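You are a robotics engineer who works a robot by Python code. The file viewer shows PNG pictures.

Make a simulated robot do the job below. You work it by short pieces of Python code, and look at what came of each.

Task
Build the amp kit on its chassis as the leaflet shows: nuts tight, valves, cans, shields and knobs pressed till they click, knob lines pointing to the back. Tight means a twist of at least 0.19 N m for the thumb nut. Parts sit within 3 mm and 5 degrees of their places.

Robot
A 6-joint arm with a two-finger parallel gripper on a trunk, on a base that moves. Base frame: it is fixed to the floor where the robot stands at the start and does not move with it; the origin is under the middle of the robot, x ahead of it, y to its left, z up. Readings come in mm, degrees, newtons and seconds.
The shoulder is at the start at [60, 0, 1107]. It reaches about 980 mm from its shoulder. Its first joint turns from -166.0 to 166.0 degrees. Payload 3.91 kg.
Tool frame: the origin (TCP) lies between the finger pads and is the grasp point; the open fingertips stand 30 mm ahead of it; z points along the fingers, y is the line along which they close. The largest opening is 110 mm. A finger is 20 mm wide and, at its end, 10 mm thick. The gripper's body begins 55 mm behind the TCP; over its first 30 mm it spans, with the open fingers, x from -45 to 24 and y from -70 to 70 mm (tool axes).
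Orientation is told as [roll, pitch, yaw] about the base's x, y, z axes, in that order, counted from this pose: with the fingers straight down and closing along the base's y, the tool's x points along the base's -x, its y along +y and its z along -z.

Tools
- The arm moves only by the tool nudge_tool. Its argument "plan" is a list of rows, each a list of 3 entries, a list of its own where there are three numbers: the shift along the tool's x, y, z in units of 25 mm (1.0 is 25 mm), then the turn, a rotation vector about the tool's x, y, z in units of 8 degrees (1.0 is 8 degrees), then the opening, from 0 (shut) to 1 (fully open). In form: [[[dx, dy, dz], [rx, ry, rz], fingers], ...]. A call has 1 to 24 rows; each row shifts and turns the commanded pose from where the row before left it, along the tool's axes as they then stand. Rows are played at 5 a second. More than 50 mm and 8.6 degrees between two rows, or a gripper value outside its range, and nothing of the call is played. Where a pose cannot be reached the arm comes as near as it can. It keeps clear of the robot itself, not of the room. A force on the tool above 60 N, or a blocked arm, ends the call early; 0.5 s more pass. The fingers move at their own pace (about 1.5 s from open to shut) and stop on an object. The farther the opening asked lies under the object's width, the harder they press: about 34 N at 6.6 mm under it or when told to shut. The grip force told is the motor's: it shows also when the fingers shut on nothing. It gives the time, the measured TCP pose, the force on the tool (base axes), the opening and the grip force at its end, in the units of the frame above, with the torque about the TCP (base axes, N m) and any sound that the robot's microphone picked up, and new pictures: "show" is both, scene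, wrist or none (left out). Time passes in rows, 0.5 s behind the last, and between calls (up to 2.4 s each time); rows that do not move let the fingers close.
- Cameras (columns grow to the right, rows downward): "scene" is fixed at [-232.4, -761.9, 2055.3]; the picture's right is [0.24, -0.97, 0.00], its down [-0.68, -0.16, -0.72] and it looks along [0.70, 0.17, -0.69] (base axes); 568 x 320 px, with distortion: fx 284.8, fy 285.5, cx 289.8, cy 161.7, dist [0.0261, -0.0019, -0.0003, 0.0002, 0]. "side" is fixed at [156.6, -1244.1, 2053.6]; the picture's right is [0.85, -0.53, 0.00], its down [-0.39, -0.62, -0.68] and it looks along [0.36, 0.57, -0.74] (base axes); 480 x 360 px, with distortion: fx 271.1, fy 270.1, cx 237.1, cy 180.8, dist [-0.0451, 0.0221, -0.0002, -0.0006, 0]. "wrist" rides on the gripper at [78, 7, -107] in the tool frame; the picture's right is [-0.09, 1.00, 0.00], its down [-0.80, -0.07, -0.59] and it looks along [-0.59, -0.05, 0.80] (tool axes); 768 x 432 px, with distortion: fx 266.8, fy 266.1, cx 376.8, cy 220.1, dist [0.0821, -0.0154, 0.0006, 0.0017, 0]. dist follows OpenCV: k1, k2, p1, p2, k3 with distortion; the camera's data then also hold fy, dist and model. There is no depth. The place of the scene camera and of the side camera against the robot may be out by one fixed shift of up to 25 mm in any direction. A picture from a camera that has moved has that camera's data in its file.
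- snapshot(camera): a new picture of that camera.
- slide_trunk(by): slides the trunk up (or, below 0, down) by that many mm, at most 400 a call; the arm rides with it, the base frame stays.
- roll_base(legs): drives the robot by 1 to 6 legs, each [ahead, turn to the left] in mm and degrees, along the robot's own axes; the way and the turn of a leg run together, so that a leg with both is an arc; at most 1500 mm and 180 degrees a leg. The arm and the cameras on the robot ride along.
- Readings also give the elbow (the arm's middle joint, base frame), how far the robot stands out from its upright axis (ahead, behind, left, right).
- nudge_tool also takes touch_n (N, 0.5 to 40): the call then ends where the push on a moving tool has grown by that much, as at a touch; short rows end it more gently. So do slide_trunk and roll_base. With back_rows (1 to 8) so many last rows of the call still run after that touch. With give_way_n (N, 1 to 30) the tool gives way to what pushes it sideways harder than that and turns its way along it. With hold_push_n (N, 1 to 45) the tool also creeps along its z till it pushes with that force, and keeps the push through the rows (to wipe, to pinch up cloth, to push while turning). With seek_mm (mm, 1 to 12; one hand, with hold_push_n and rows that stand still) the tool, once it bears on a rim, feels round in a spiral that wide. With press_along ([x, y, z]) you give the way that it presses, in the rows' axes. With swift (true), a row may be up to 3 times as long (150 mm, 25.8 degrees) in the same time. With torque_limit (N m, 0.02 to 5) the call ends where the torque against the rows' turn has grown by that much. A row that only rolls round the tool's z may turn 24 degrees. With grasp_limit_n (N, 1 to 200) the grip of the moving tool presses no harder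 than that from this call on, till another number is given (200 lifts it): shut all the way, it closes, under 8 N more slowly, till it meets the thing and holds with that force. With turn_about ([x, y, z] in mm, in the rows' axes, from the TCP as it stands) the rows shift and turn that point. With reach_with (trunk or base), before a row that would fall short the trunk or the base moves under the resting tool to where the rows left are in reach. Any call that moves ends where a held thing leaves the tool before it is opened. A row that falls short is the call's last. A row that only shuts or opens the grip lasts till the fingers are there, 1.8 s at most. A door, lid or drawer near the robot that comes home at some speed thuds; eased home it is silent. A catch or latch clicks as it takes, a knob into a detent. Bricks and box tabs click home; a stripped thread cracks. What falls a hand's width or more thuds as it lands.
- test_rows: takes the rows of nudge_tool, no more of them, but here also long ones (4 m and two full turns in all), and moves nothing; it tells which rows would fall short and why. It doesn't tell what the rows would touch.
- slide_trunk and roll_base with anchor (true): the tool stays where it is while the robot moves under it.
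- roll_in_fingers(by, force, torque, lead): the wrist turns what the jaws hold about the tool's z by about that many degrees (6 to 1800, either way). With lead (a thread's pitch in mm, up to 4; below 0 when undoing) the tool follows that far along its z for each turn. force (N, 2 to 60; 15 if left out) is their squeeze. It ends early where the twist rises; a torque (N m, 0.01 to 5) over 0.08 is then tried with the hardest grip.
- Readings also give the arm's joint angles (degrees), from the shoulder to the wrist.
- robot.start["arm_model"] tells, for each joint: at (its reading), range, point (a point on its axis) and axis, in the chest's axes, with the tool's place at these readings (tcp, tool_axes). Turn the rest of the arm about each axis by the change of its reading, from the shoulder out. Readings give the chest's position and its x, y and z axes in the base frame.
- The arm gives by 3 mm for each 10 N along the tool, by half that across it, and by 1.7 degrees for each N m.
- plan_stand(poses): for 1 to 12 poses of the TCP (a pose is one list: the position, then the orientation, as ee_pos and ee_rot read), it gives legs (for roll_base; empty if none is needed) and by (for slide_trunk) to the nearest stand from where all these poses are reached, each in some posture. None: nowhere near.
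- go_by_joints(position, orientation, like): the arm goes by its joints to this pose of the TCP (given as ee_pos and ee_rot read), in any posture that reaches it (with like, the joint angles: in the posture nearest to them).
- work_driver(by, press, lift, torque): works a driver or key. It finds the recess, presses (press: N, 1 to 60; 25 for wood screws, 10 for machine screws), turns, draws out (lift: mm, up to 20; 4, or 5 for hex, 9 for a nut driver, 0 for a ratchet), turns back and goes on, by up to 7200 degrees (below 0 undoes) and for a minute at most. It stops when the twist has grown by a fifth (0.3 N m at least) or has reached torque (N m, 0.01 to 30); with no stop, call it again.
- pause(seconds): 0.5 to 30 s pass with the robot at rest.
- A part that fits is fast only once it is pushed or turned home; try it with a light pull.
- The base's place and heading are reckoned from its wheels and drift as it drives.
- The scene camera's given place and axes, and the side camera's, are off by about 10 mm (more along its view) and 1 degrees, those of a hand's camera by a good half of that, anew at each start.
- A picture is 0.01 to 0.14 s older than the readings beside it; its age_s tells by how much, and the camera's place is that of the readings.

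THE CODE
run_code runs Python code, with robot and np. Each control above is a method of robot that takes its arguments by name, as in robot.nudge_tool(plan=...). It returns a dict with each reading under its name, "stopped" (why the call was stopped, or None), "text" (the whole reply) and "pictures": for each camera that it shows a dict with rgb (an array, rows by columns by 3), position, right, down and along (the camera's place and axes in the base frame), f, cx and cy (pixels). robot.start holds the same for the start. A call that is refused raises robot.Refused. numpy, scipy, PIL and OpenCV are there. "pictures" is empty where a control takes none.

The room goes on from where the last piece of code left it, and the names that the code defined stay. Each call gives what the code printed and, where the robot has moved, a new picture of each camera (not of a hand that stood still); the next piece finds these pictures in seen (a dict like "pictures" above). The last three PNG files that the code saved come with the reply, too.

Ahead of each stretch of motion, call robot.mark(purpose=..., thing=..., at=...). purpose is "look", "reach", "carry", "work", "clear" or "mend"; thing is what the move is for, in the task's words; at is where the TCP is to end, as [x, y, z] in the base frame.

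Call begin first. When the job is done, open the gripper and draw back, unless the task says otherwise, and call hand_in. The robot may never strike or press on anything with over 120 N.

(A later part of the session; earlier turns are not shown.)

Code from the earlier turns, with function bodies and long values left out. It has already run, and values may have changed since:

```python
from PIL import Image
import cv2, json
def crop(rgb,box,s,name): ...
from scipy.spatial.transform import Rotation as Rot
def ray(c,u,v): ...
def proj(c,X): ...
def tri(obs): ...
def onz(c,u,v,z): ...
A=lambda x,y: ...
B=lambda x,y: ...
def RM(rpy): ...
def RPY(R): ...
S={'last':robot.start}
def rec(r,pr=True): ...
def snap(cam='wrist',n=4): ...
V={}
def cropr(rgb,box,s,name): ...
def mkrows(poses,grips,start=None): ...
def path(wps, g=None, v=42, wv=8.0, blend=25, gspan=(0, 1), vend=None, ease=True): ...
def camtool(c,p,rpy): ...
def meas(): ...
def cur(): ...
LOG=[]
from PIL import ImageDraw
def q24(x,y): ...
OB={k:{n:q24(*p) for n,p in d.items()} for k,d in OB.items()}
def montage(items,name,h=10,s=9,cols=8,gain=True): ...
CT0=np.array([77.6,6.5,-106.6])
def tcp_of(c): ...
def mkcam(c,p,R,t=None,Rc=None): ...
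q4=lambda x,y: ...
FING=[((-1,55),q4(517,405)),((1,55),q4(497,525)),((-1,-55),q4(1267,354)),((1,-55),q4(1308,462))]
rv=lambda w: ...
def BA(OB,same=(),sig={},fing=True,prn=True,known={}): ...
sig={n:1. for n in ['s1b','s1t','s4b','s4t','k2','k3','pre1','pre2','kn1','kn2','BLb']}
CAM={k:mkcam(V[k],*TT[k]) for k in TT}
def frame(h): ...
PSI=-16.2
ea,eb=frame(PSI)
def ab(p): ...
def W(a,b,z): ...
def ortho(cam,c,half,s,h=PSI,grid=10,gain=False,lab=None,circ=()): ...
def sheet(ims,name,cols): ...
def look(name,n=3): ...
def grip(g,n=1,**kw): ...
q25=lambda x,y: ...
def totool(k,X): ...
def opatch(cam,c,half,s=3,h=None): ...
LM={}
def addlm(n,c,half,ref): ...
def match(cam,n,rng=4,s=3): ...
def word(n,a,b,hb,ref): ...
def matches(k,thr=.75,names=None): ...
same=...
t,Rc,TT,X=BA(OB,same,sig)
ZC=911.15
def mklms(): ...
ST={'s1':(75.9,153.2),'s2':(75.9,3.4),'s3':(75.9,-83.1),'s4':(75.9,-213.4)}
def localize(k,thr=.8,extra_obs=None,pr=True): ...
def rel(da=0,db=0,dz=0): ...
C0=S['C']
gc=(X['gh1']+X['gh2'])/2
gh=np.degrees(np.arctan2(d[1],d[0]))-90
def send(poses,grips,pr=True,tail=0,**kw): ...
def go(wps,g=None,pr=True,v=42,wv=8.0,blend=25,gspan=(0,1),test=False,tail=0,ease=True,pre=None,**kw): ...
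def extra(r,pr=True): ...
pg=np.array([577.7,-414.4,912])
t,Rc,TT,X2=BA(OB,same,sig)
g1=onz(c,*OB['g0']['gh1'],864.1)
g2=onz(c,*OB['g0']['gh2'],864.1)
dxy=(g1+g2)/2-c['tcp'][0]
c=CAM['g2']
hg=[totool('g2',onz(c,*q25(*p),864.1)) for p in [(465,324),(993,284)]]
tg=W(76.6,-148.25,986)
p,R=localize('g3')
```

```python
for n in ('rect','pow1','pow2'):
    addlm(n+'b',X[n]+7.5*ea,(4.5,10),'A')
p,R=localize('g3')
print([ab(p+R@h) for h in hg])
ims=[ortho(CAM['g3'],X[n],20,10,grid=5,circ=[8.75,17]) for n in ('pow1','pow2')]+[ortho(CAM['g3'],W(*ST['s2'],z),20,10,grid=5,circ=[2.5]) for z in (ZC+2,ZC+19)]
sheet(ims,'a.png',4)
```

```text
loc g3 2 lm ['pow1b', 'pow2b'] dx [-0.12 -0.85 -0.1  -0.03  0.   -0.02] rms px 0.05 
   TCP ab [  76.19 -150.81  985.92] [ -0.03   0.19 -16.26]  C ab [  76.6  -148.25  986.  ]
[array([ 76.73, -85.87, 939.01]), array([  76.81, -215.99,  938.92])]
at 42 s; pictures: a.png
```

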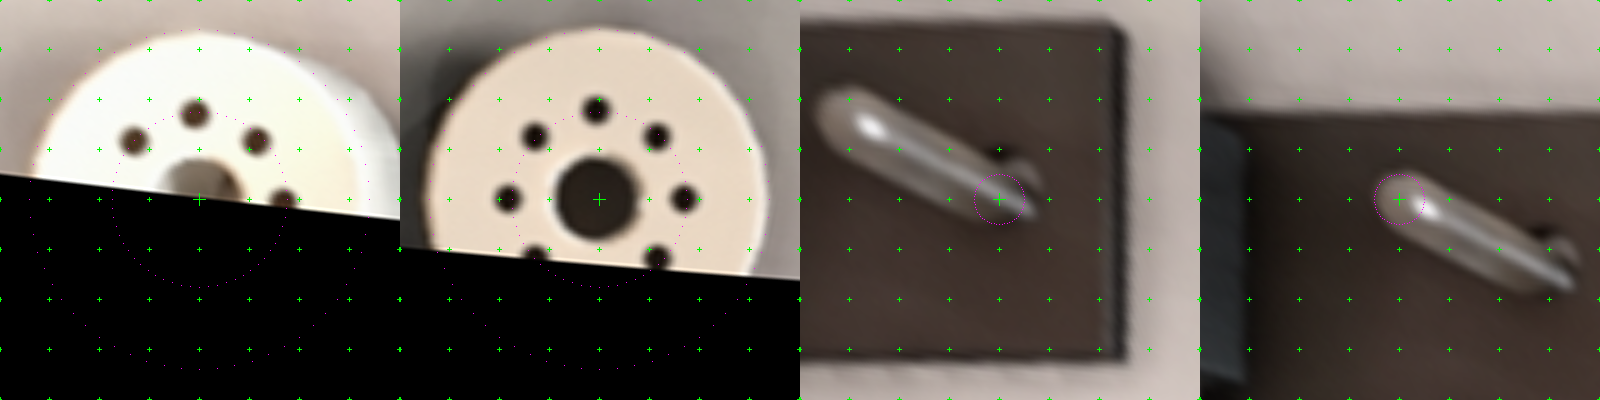

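```python
r=go([(rel(-0.9,2.7,-4),None)])
look('g4');p,R=localize('g4');hs=[ab(p+R@h) for h in hg];print(hs)
e=np.array([75.9,-148.25])-np.mean(hs,0)[:2];print(e)
if np.linalg.norm(e)<1.2:
    r=go([(rel(e[0],e[1],-3),None),(rel(e[0],e[1],-28),None)],v=5,ease=False,blend=0,touch_n=9)
    look('g5');localize('g5')
    cropr(V['g5']['rgb'],(100,0,668,300),2.5,'a.png')
```

```text
t 43.5 pos [ 452.3 -916.4  982.9] rot [  0.1   0.2 -16.3] F [-0.1, 0.0, -9.0] T [-0.01, 0.0, 0.0] grip 66.0 34.2 stopped None
   M-C [-1.45 -0.68  0.9 ] [ 0.15  0.16 -0.1 ] M ab [  74.49 -146.6   982.9 ]
   >> ["joints allow a turn about the tool's z of: [210.0, -130.0]"]
loc g4 2 lm ['pow1b', 'pow2b'] dx [-0.27 -1.36 -0.42 -0.05 -0.    0.01] rms px 0.04 
   TCP ab [  75.2  -148.17  982.46] [ -0.04   0.16 -16.34]  C ab [  75.7  -145.55  982.  ]
[array([ 75.86, -83.25, 935.53]), array([  75.75, -213.37,  935.49])]
[0.09 0.06]
t 45.5 pos [ 454.4 -918.1  961.5] rot [  0.    0.1 -16.3] F [-1.4, 0.2, -1.3] T [0.79, -0.38, 0.1] grip 66.0 34.3 stopped stopped in row 6: the force on the tool changed by as much as was asked; the commanded pose now lies on the row's line, as far along as the tool got
   M-C [ 0.54 -2.4   0.  ] [ 0.03  0.1  -0.1 ] M ab [  76.99 -147.65  961.5 ]
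   >> ["joints allow a turn about the tool's z of: [210.0, -130.0]"]
loc g5 2 lm ['pow1b', 'pow2b'] dx [-0.96  0.41 -0.46 -0.01  0.   -0.01] rms px 0.05 
   TCP ab [  75.46 -147.3   961.36] [ -0.     0.04 -16.31]  C ab [  75.79 -145.49  961.5 ]
at 45 s; pictures: scene, wrist, side, a.png
```

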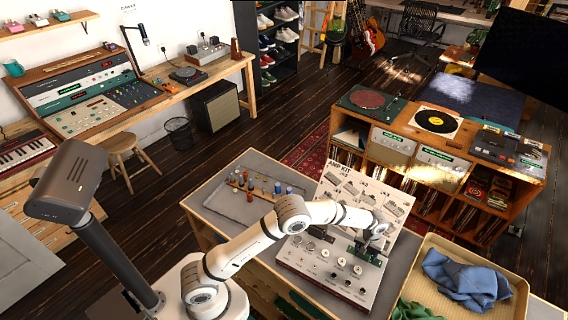

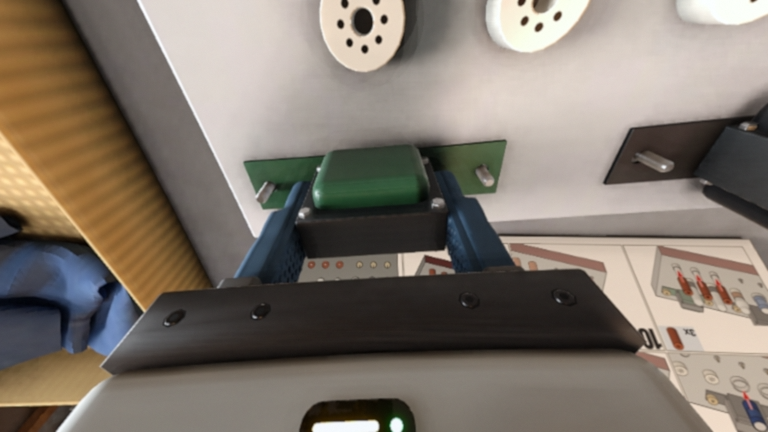

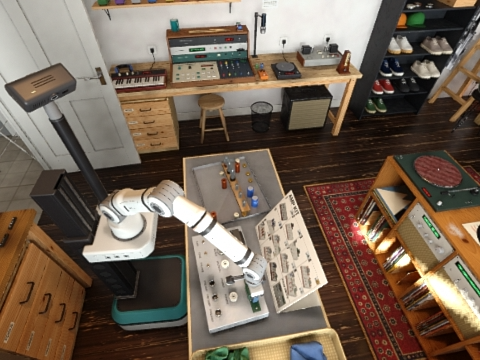

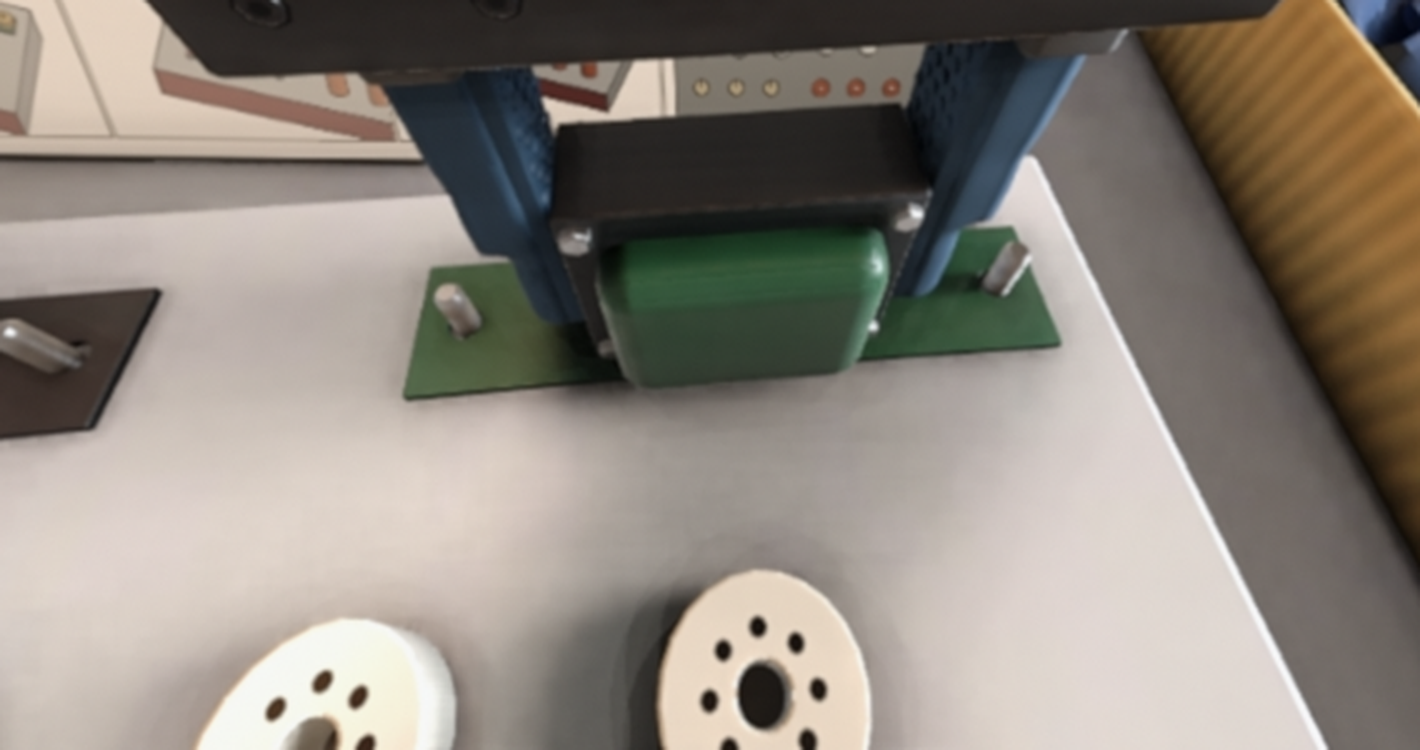

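```python
robot.mark(purpose='clear',thing='output transformer',at=rel(0,0,70).tolist())
r=grip(0.74)
look('g6');localize('g6')
cropr(V['g6']['rgb'],(100,0,668,300),2.5,'a.png')
sheet([ortho(CAM[k],X['n4'],(60,45),5.5,-22,gain=.7,lab=k,circ=[12]) for k in ('C','D','m2','m5','g0','A')],'b.png',3)
sheet([ortho(CAM[k],[760,-370,874.5],(130,260),2.8,-22,gain=.7,lab=k,grid=20) for k in ('C','B')],'c.png',1)
```

```text
t 46.6 pos [ 451.7 -915.6  960. ] rot [  0.1   0.1 -16.3] F [-0.6, -0.4, 0.8] T [0.01, -0.01, 0.03] grip 81.7 0.2 stopped None
   >> ['mean force: [0.09, -0.02, -0.76]', "joints allow a turn about the tool's z of: [210.0, -130.0]"]
loc g6 2 lm ['pow1b', 'pow2b'] dx [ 0.39 -0.3   0.14  0.   -0.   -0.02] rms px 0.03 
   TCP ab [  74.35 -147.25  960.46] [  0.     0.05 -16.28]  C ab [  75.79 -145.49  961.5 ]
at 47 s; pictures: scene, wrist, side, a.png, b.png, c.png
```

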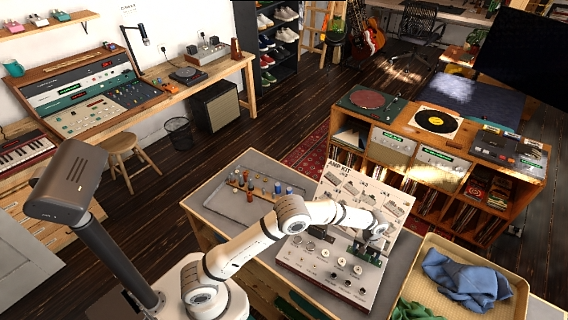

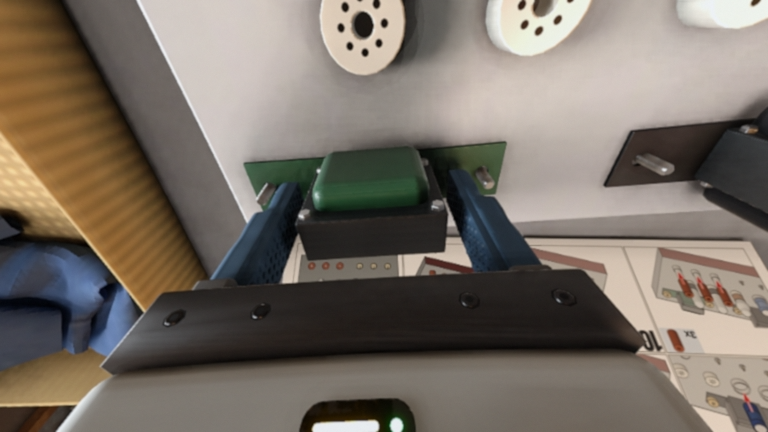

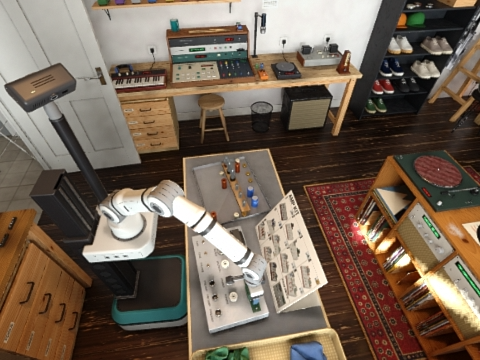

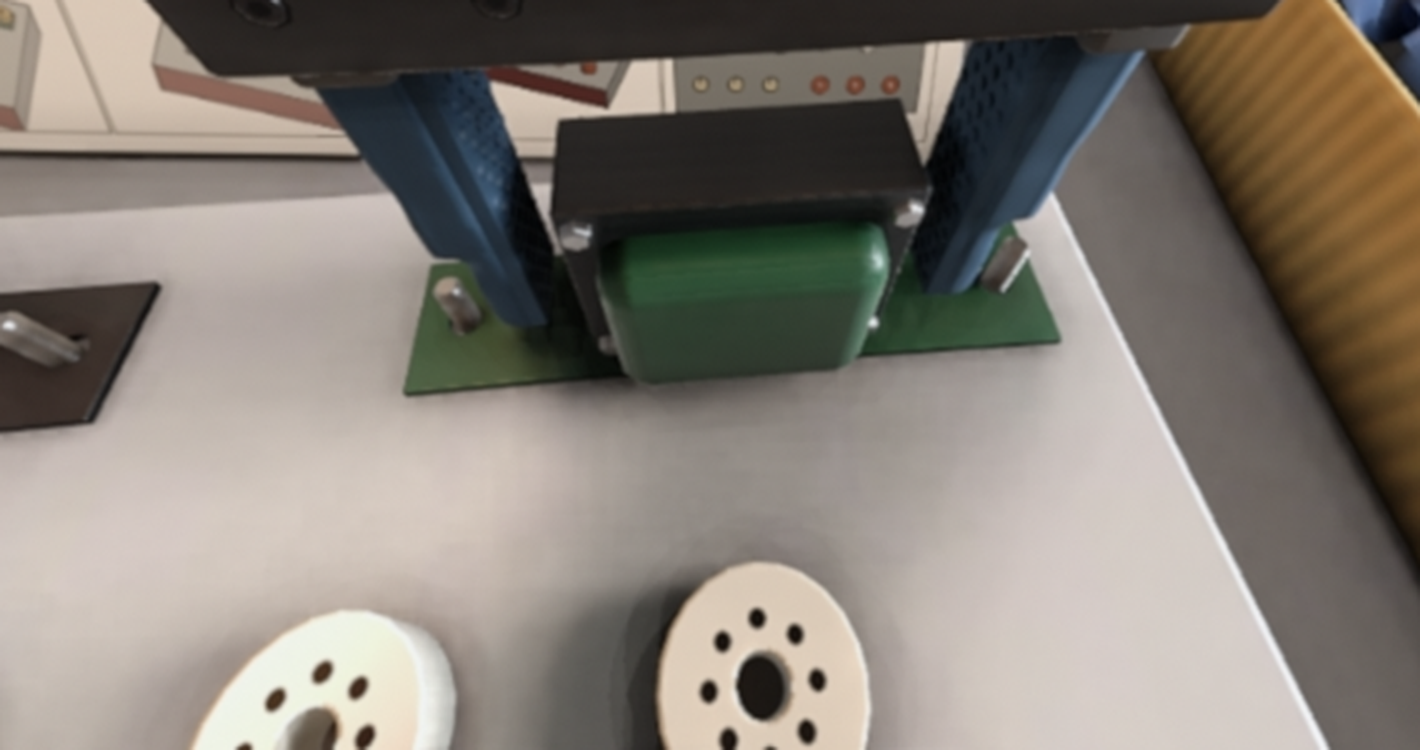

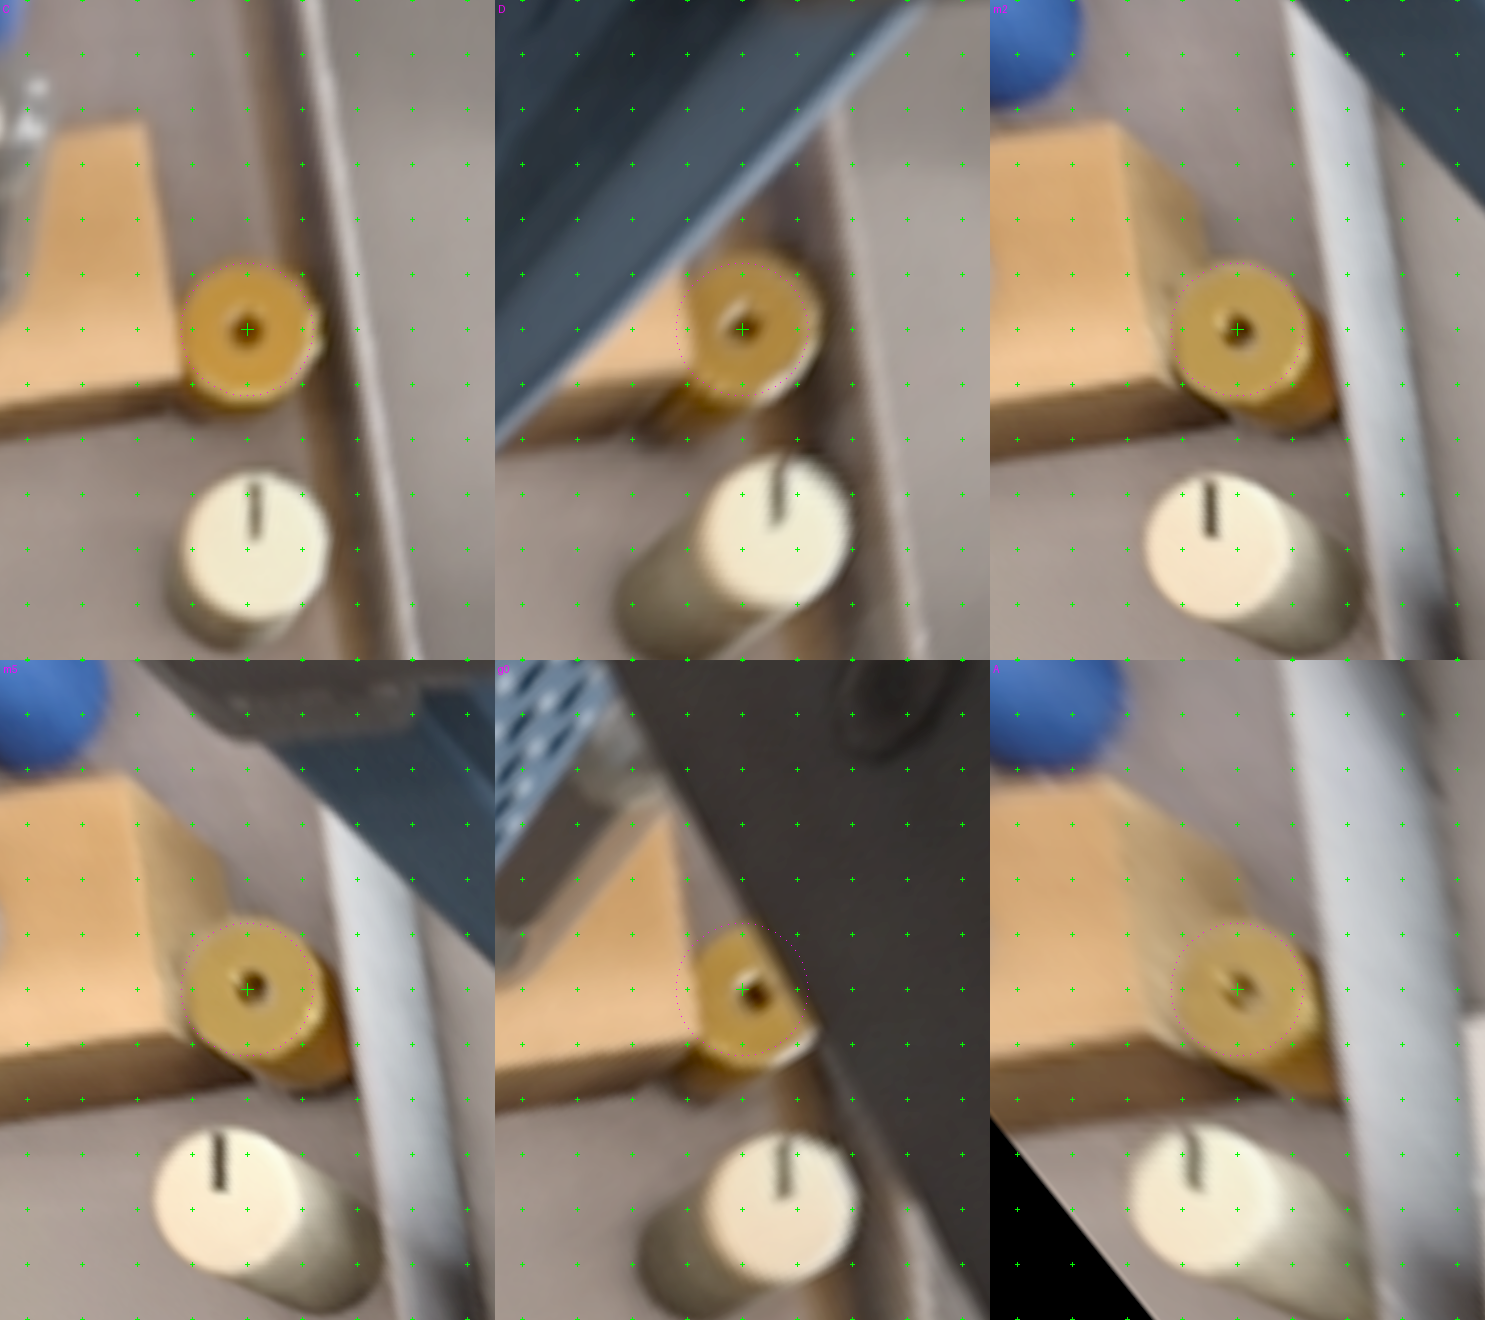

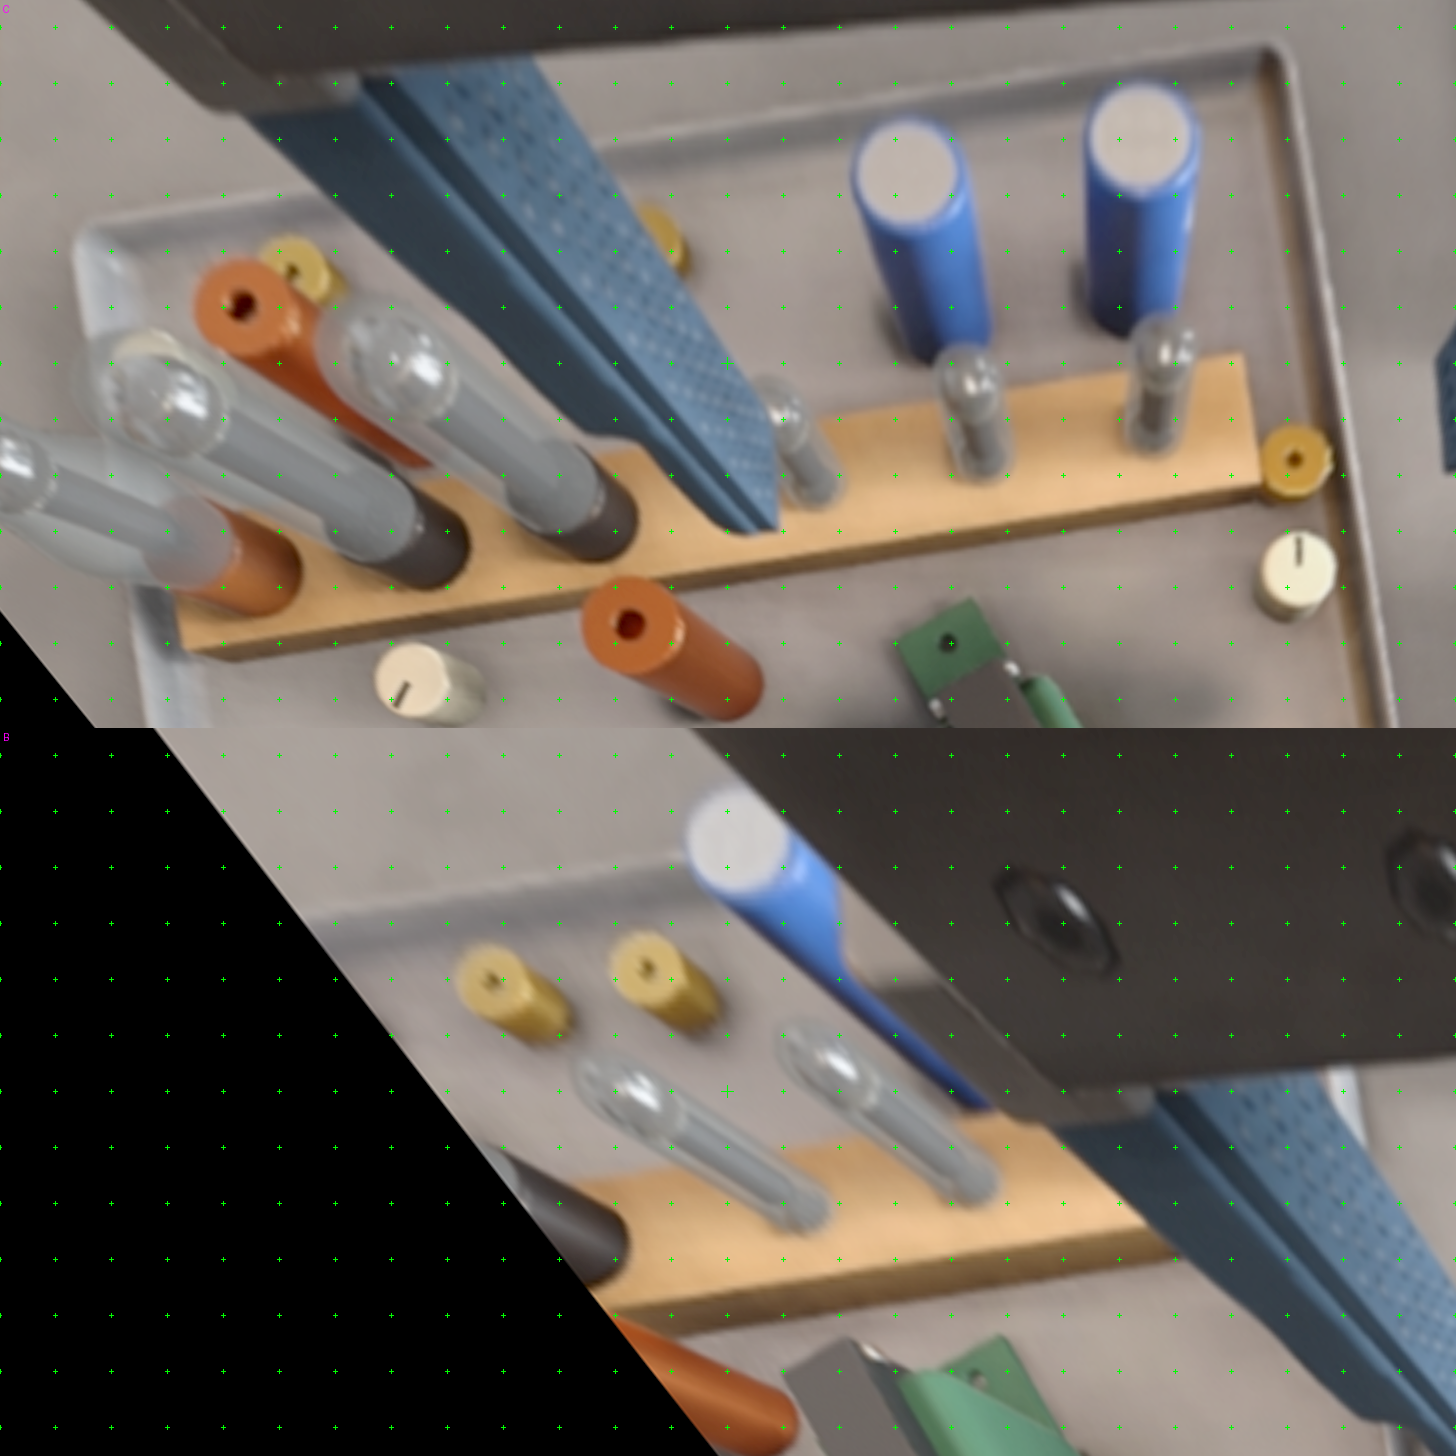

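```python
def tcam(k): return mkcam(V[k],np.zeros(3),np.eye(3))
def plane_img(cam,c,u,v,hu,hv,s,grid=10,gam=.6):
    H=int(2*hv*s);Wd=int(2*hu*s);ii,jj=np.mgrid[:H,:Wd]
    Pw=np.array(c)+((H/2-.5-ii)/s)[...,None]*np.array(v)+((jj-Wd/2+.5)/s)[...,None]*np.array(u)
    uv=proj(cam,Pw.reshape(-1,3)).reshape(H,Wd,2).astype(np.float32)
    im=cv2.remap(cam['rgb'],uv[...,0],uv[...,1],cv2.INTER_CUBIC)
    im=Image.fromarray((255*(im/255.)**gam).astype(np.uint8));d=ImageDraw.Draw(im)
    if grid:
        for i in np.arange(-int(hv/grid),int(hv/grid)+1)*grid:
            for j in np.arange(-int(hu/grid),int(hu/grid)+1)*grid:
                x,y=Wd/2-.5+j*s,H/2-.5-i*s;k=6 if i==0 and j==0 else 2
                d.line([x-k,y,x+k,y],fill=(0,255,0));d.line([x,y-k,x,y+k],fill=(0,255,0))
    return im
sheet([plane_img(tcam(k),[10,0,-10],[0,-1,0],[0,0,-1],100,50,7) for k in ('A','g3')],'a.png',1)
sheet([plane_img(CAM[k],W(75.9-13.5,78,951),-eb,[0,0,1],100,50,7) for k in ('m4',)],'b.png',1)
```

```text
at 47 s; pictures: a.png, b.png
```

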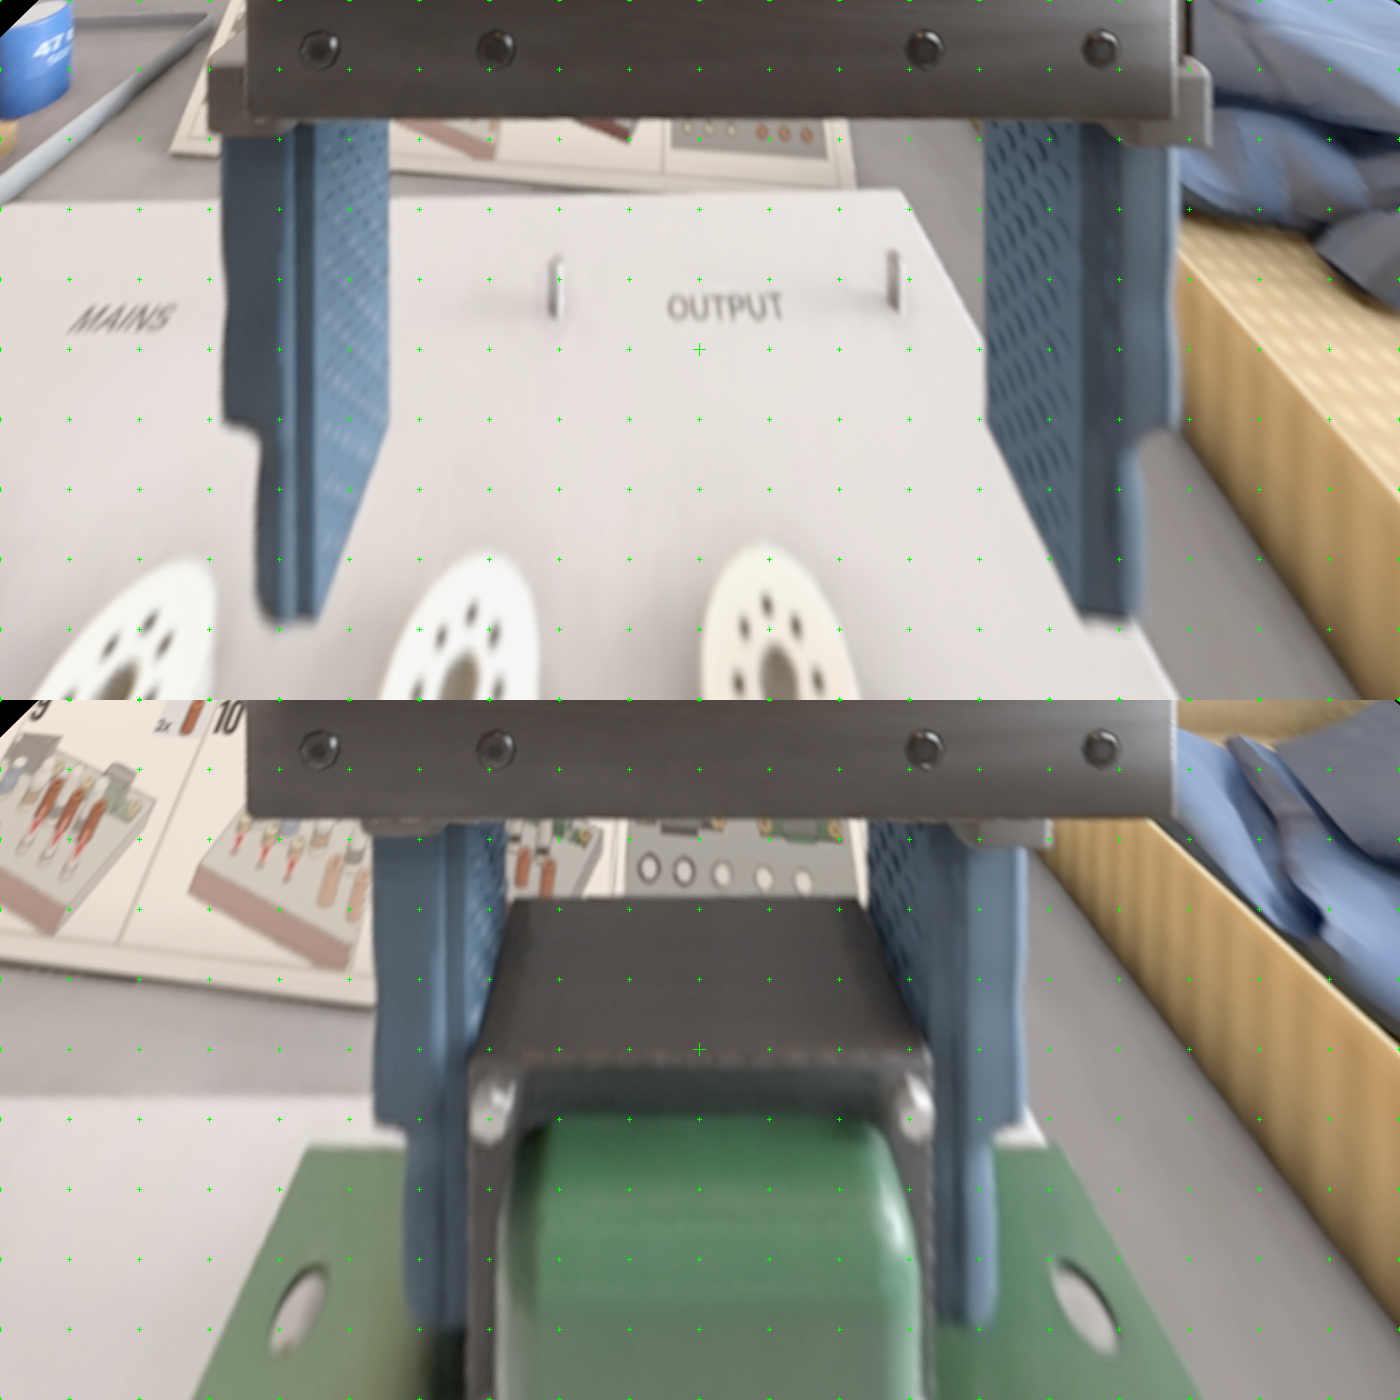

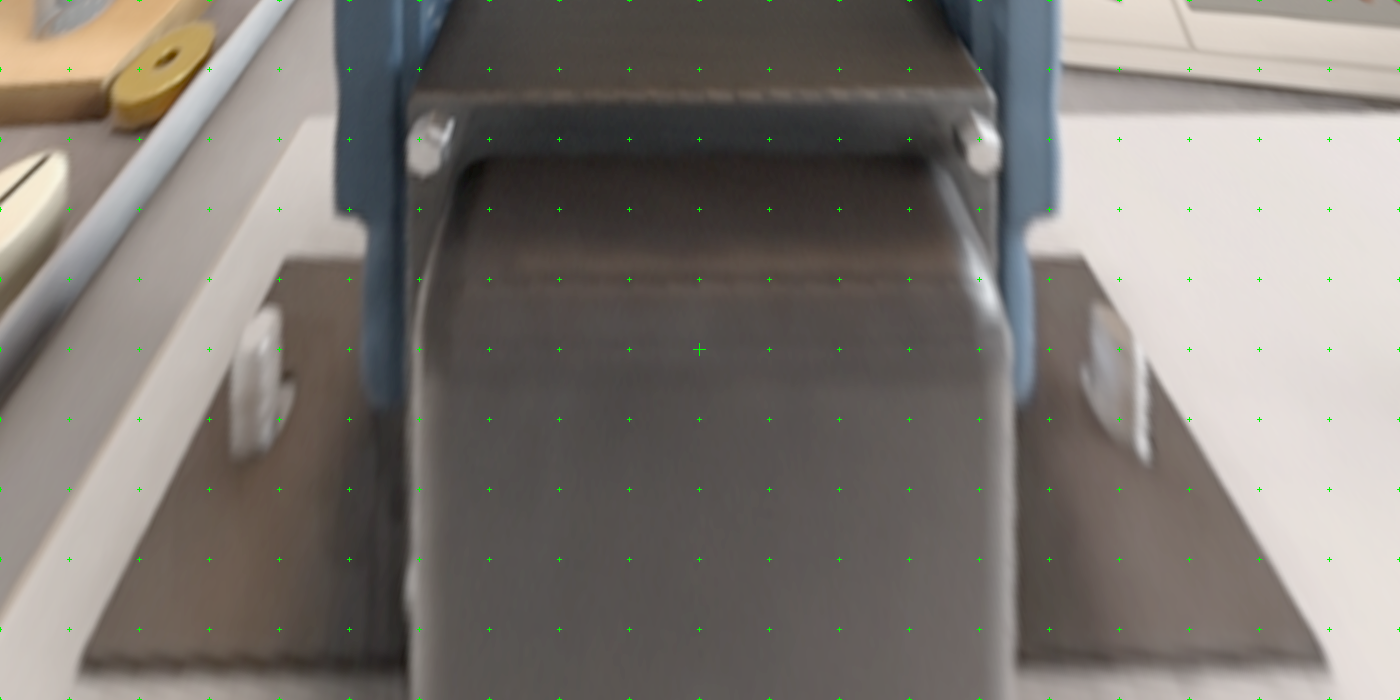

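```python
pn=np.array([652.7,-545.0,894.7])
robot.mark(purpose='reach',thing='thumb nut',at=pn.tolist())
p=S['C'][0]
r=go([(np.r_[p[:2],1045],None),(np.r_[pn[:2],1045],[0,0,-104]),(pn+[0,0,26],None)],g=32/110,gspan=(.17,1),blend=30)
look('n0')
cropr(V['n0']['rgb'],(100,0,668,300),2.5,'a.png')
sheet([ortho(CAM['n0'],[pn[0],pn[1],z],(40,50),8,-104,grid=5,circ=[3,13]) for z in (874.5,878.8)],'b.png',2)
print(CAM['n0']['tcp'][0])
```

```text
t 50.4 pos [ 649.6 -547.2  918.9] rot [  -0.2    0.1 -104.1] F [-0.4, 0.3, -0.7] T [-0.01, 0.01, -0.02] grip 31.4 0.1 stopped None
   M-C [-3.1 -2.2 -1.8] [ 0.15  0.17 -0.1 ] M ab [160.96 262.98 918.9 ]
   >> ["joints allow a turn about the tool's z of: [80.0, -250.0]"]
[ 650.02 -547.9   918.88]
at 50 s; pictures: scene, wrist, side, a.png, b.png
```

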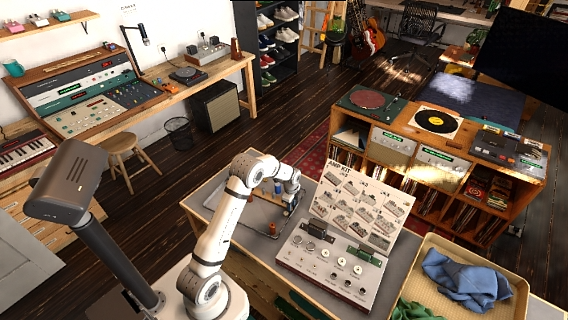

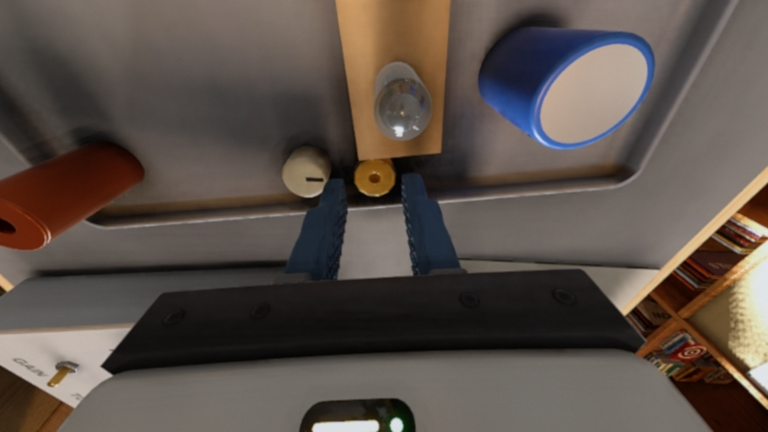

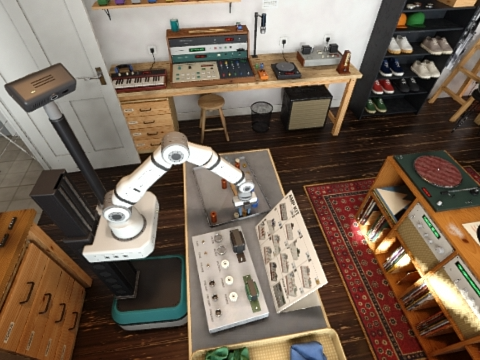

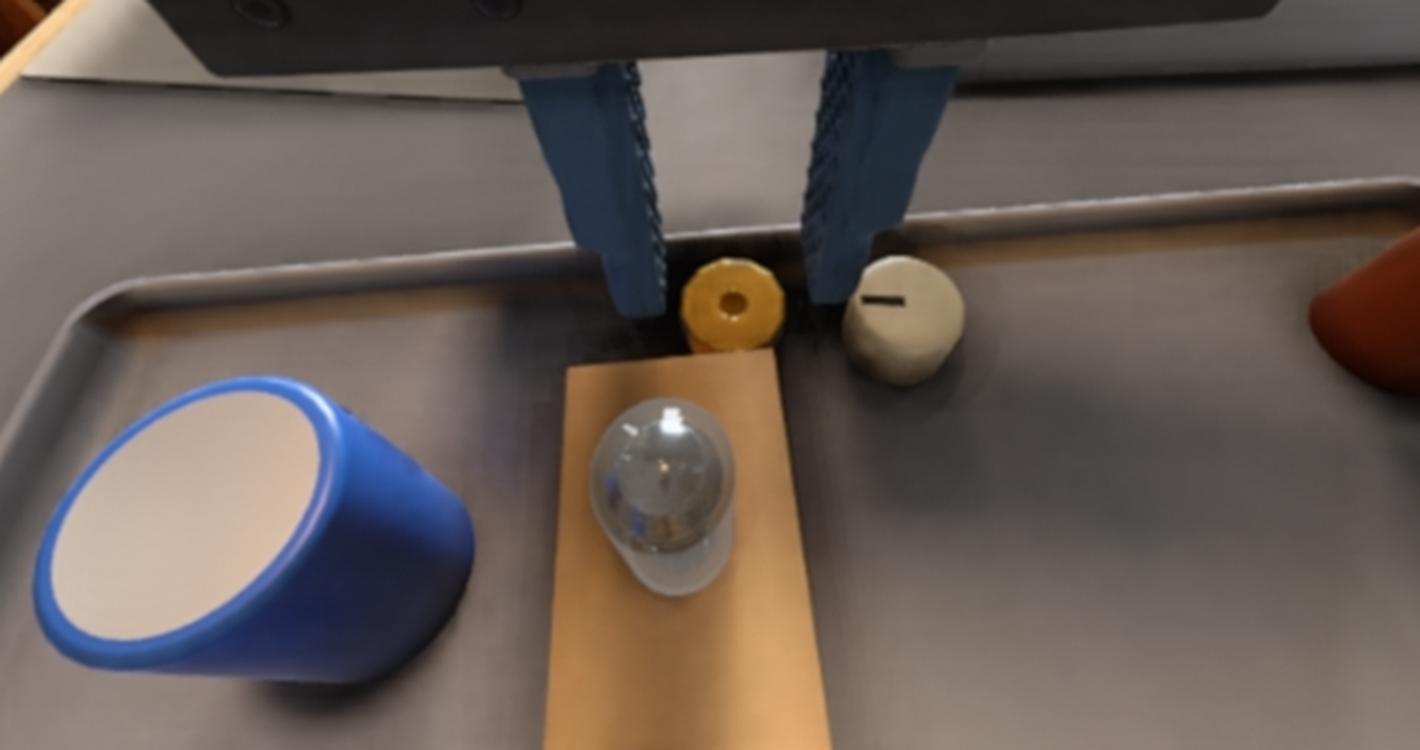

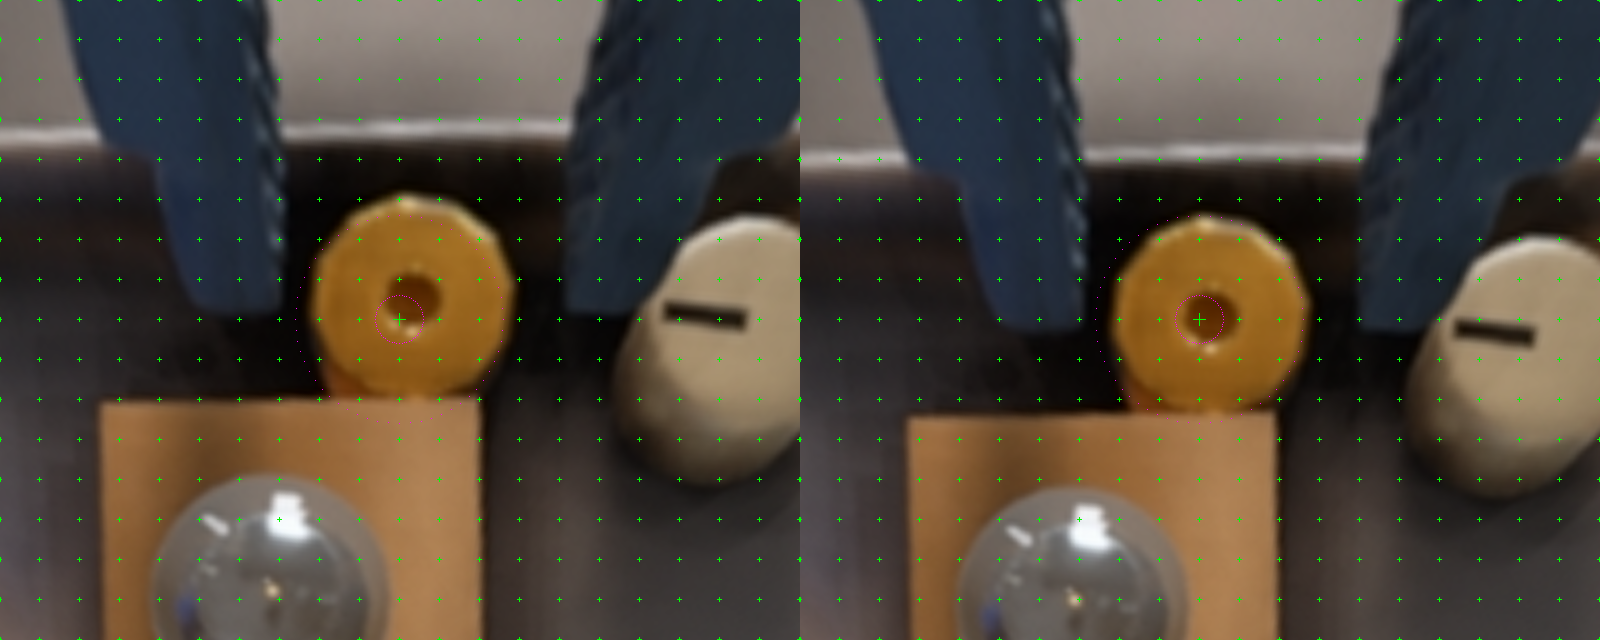

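```python
OB['n0']={n:q25(*p) for n,p in dict(n4=(733,302),kn1=(907,301),w1=(567,367),w2=(772,348)).items()}
OB['C'].update(w1=q24(1034,184),w2=q24(1052,257));OB['g0'].update(w1=q24(707,47),w2=q24(797,68));OB['m2'].update(w1=q25(212,146),w2=q25(181,234))
for k in ['m3','g3','g4','g6']:
    OB[k]={n:tuple(m[0]) for n,m in matches(k,.85).items()}
OB['g1']={n:q25(*p) for n,p in dict(gh2=(461,324),gc3=(426,268),gc4=(398,397),gc1=(1057,343)).items()}
for k in ['A','B','m2']:
    for n,m in matches(k,.85).items():
        if n not in OB[k]: OB[k][n]=tuple(m[0])
for n in LM: sig[n]=.2
it=[(V[k]['rgb'],OB[k][n],k+n) for k in ('n0','C','g0','m2') for n in ('w1','w2','kn1','n4')]+[(V[k]['rgb'],OB[k][n],k+n) for k in ('g1','g0') for n in ('gh2','gc3','gc4','gc1')]
montage(it,'a.png')
same2=same+[(['w1','w2'],.3),(['rect','rectb','pow1b','pow2b'],.05)]
print('without fingers');t,Rc,TT,X2=BA(OB,same2,sig,fing=False)
cam=mkcam(V['A'],np.zeros(3),np.eye(3),t,Rc)
for (a,b),uv in FING:
    o,d=ray(cam,*uv);print(a,b,o+d*(b-o[1])/d[1],o+d*(30-o[2])/d[2])
print('with fingers');t,Rc,TT,X2=BA(OB,same2,sig,fing=True)
```

```text
without fingers
cost 67.62098343812983 dt [0.93 0.86 0.36] [0.6  0.54 4.  ] dr [-0.18 -0.04 -0.42] [0.07 0.1  0.07] w -1.6154017639109056e-14
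A [ 0.41  0.65 -0.28  0.01 -0.04 -0.02]
B [-0.92 -0.08  0.15 -0.03  0.07 -0.04]
C [ 0.8  -0.41  0.21  0.01 -0.12 -0.04]
D [-0.58  0.48  0.68 -0.23  0.08 -0.03]
m2 [-0.04  0.26  0.05  0.    0.08 -0.  ]
m0 [ 0.15 -0.43 -0.06  0.04  0.03  0.1 ]
g0 [ 0.39 -0.05  0.18 -0.1  -0.12  0.11]
n0 [-0.01  0.13 -0.49  0.    0.03  0.04]
m3 [ 0.14  0.22 -0.32  0.2   0.01 -0.01]
g3 [-0.18 -0.24  0.   -0.01  0.01 -0.03]
g4 [-0.31 -0.71 -0.3  -0.06  0.    0.02]
g6 [ 0.37  0.32  0.31  0.04  0.   -0.03]
g1 [-0.32 -0.17 -0.05 -0.01  0.02 -0.02]
A {'s3t': [0.1, -0.9], 'k2': [0.1, 0.7]}
B {'s1b': [-1.1, 0.7], 'k2': [-0.1, -0.8], 'k3': [0.0, -0.8], 'gc3': [0.3, 0.9]}
C {'mc2': [0.8, 0.1], 'gc3': [0.5, 0.9], 'BLb': [-0.5, -1.3], 'w2': [-1.9, -0.9]}
D {'BLb': [0.5, 1.5]}
m2 {'w1': [-1.3, 0.2], 'w2': [1.2, -1.4]}
m0 {}
g0 {'gc3': [-0.8, 0.1], 'w1': [5.4, 0.4], 'w2': [1.7, 0.2]}
n0 {'w1': [-0.7, -0.3]}
m3 {}
g3 {}
g4 {}
g6 {}
g1 {}
-1 55 [-8.65 55.   27.32] [-10.4   55.96  30.  ]
1 55 [10.57 55.   26.86] [ 8.97 56.12 30.  ]
-1 -55 [ -6.72 -55.    24.67] [-10.2  -57.54  30.  ]
1 -55 [ 11.63 -55.    24.13] [  8.62 -57.81  30.  ]
with fingers
cost 72.23870306779939 dt [-0.08  1.27  3.71] [0.49 0.38 0.73] dr [-0.17 -0.01 -0.41] [0.07 0.1  0.07] w -0.556397294087456
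A [ 0.45  0.7  -0.25  0.01 -0.05 -0.01]
B [-0.89 -0.22  0.1  -0.05  0.06 -0.04]
C [ 0.65 -0.81  0.21  0.01 -0.11 -0.04]
D [-0.65  0.17  0.7  -0.27  0.09 -0.04]
m2 [-0.12  0.14  0.06 -0.01  0.08  0.01]
m0 [-0.02 -0.95  0.02  0.    0.03  0.05]
g0 [ 0.51  0.24  0.16 -0.08 -0.16  0.11]
n0 [ 0.25  0.56 -0.8   0.02  0.02  0.04]
m3 [ 0.06  0.09 -0.3   0.19  0.01 -0.  ]
g3 [-0.22 -0.17  0.02 -0.01  0.01 -0.03]
g4 [-0.35 -0.63 -0.28 -0.06  0.01  0.02]
g6 [ 0.31  0.38  0.34  0.04  0.01 -0.02]
g1 [-0.13  0.16 -0.05  0.01  0.01 -0.02]
A {'s3t': [0.1, -0.9], 'k2': [0.1, 0.8]}
B {'s1b': [-1.1, 0.7], 'k2': [-0.1, -0.8], 'k3': [0.0, -0.8], 'gc3': [0.2, 0.9]}
C {'mc2': [0.8, 0.1], 'gc3': [0.4, 0.9], 'BLb': [-0.5, -1.2], 'w2': [-2.0, -0.9]}
D {'BLb': [0.5, 1.5]}
m2 {'w1': [-1.3, 0.1], 'w2': [1.2, -1.4]}
m0 {}
g0 {'gc3': [-0.8, 0.0], 'w1': [5.4, 0.5], 'w2': [1.7, 0.2]}
n0 {}
m3 {}
g3 {}
g4 {}
g6 {}
g1 {}
fing {0: [-0.3, 0.5], 1: [-0.7, 0.6], 2: [1.2, 0.7], 3: [1.4, -0.1]}
at 50 s; pictures: a.png
```

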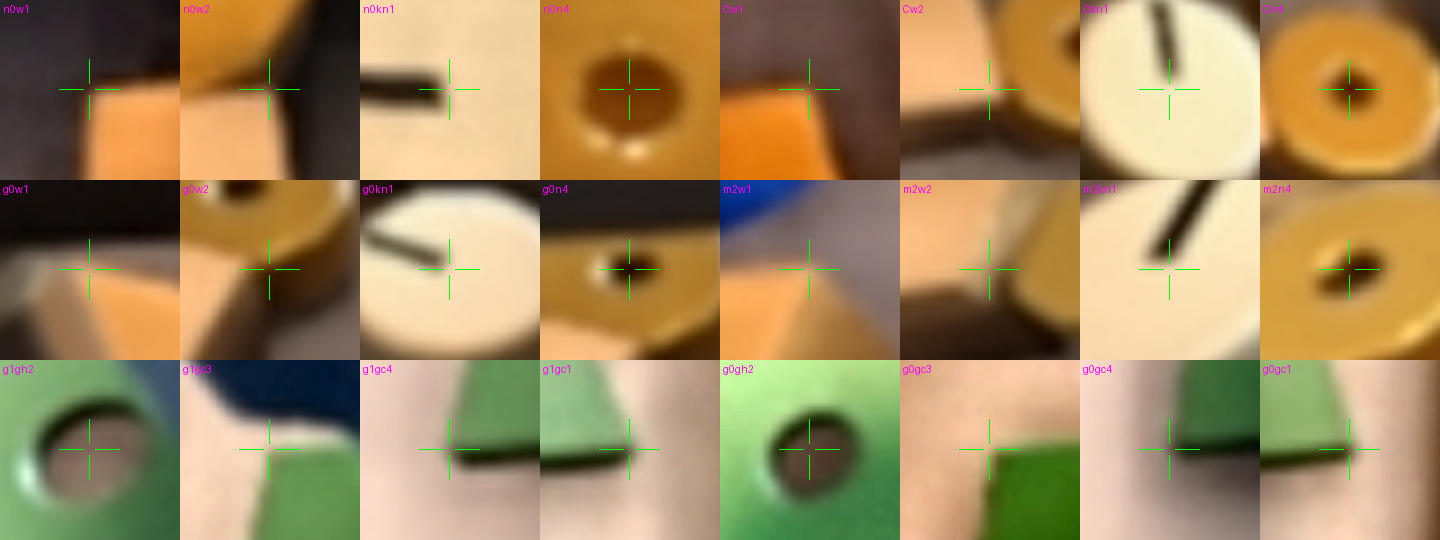

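```python
del OB['g0']['w1'];OB['C']['w2']=q24(1056,258);OB['g0']['w2']=q24(793,67)
t,Rc,TT,X2=BA(OB,same2,sig,fing=False,prn=False);print(t-CT0)
ims=[]
for k in ('A','g1','n0'):
    ims.append(plane_img(mkcam(V[k],np.zeros(3),np.eye(3),t,Rc),[0,0,30],[0,-1,0],[-1,0,0],72,16,11,grid=5,gam=.5))
sheet(ims,'a.png',1)
```

```text
[0.86 0.99 0.36]
at 50 s; pictures: a.png
```

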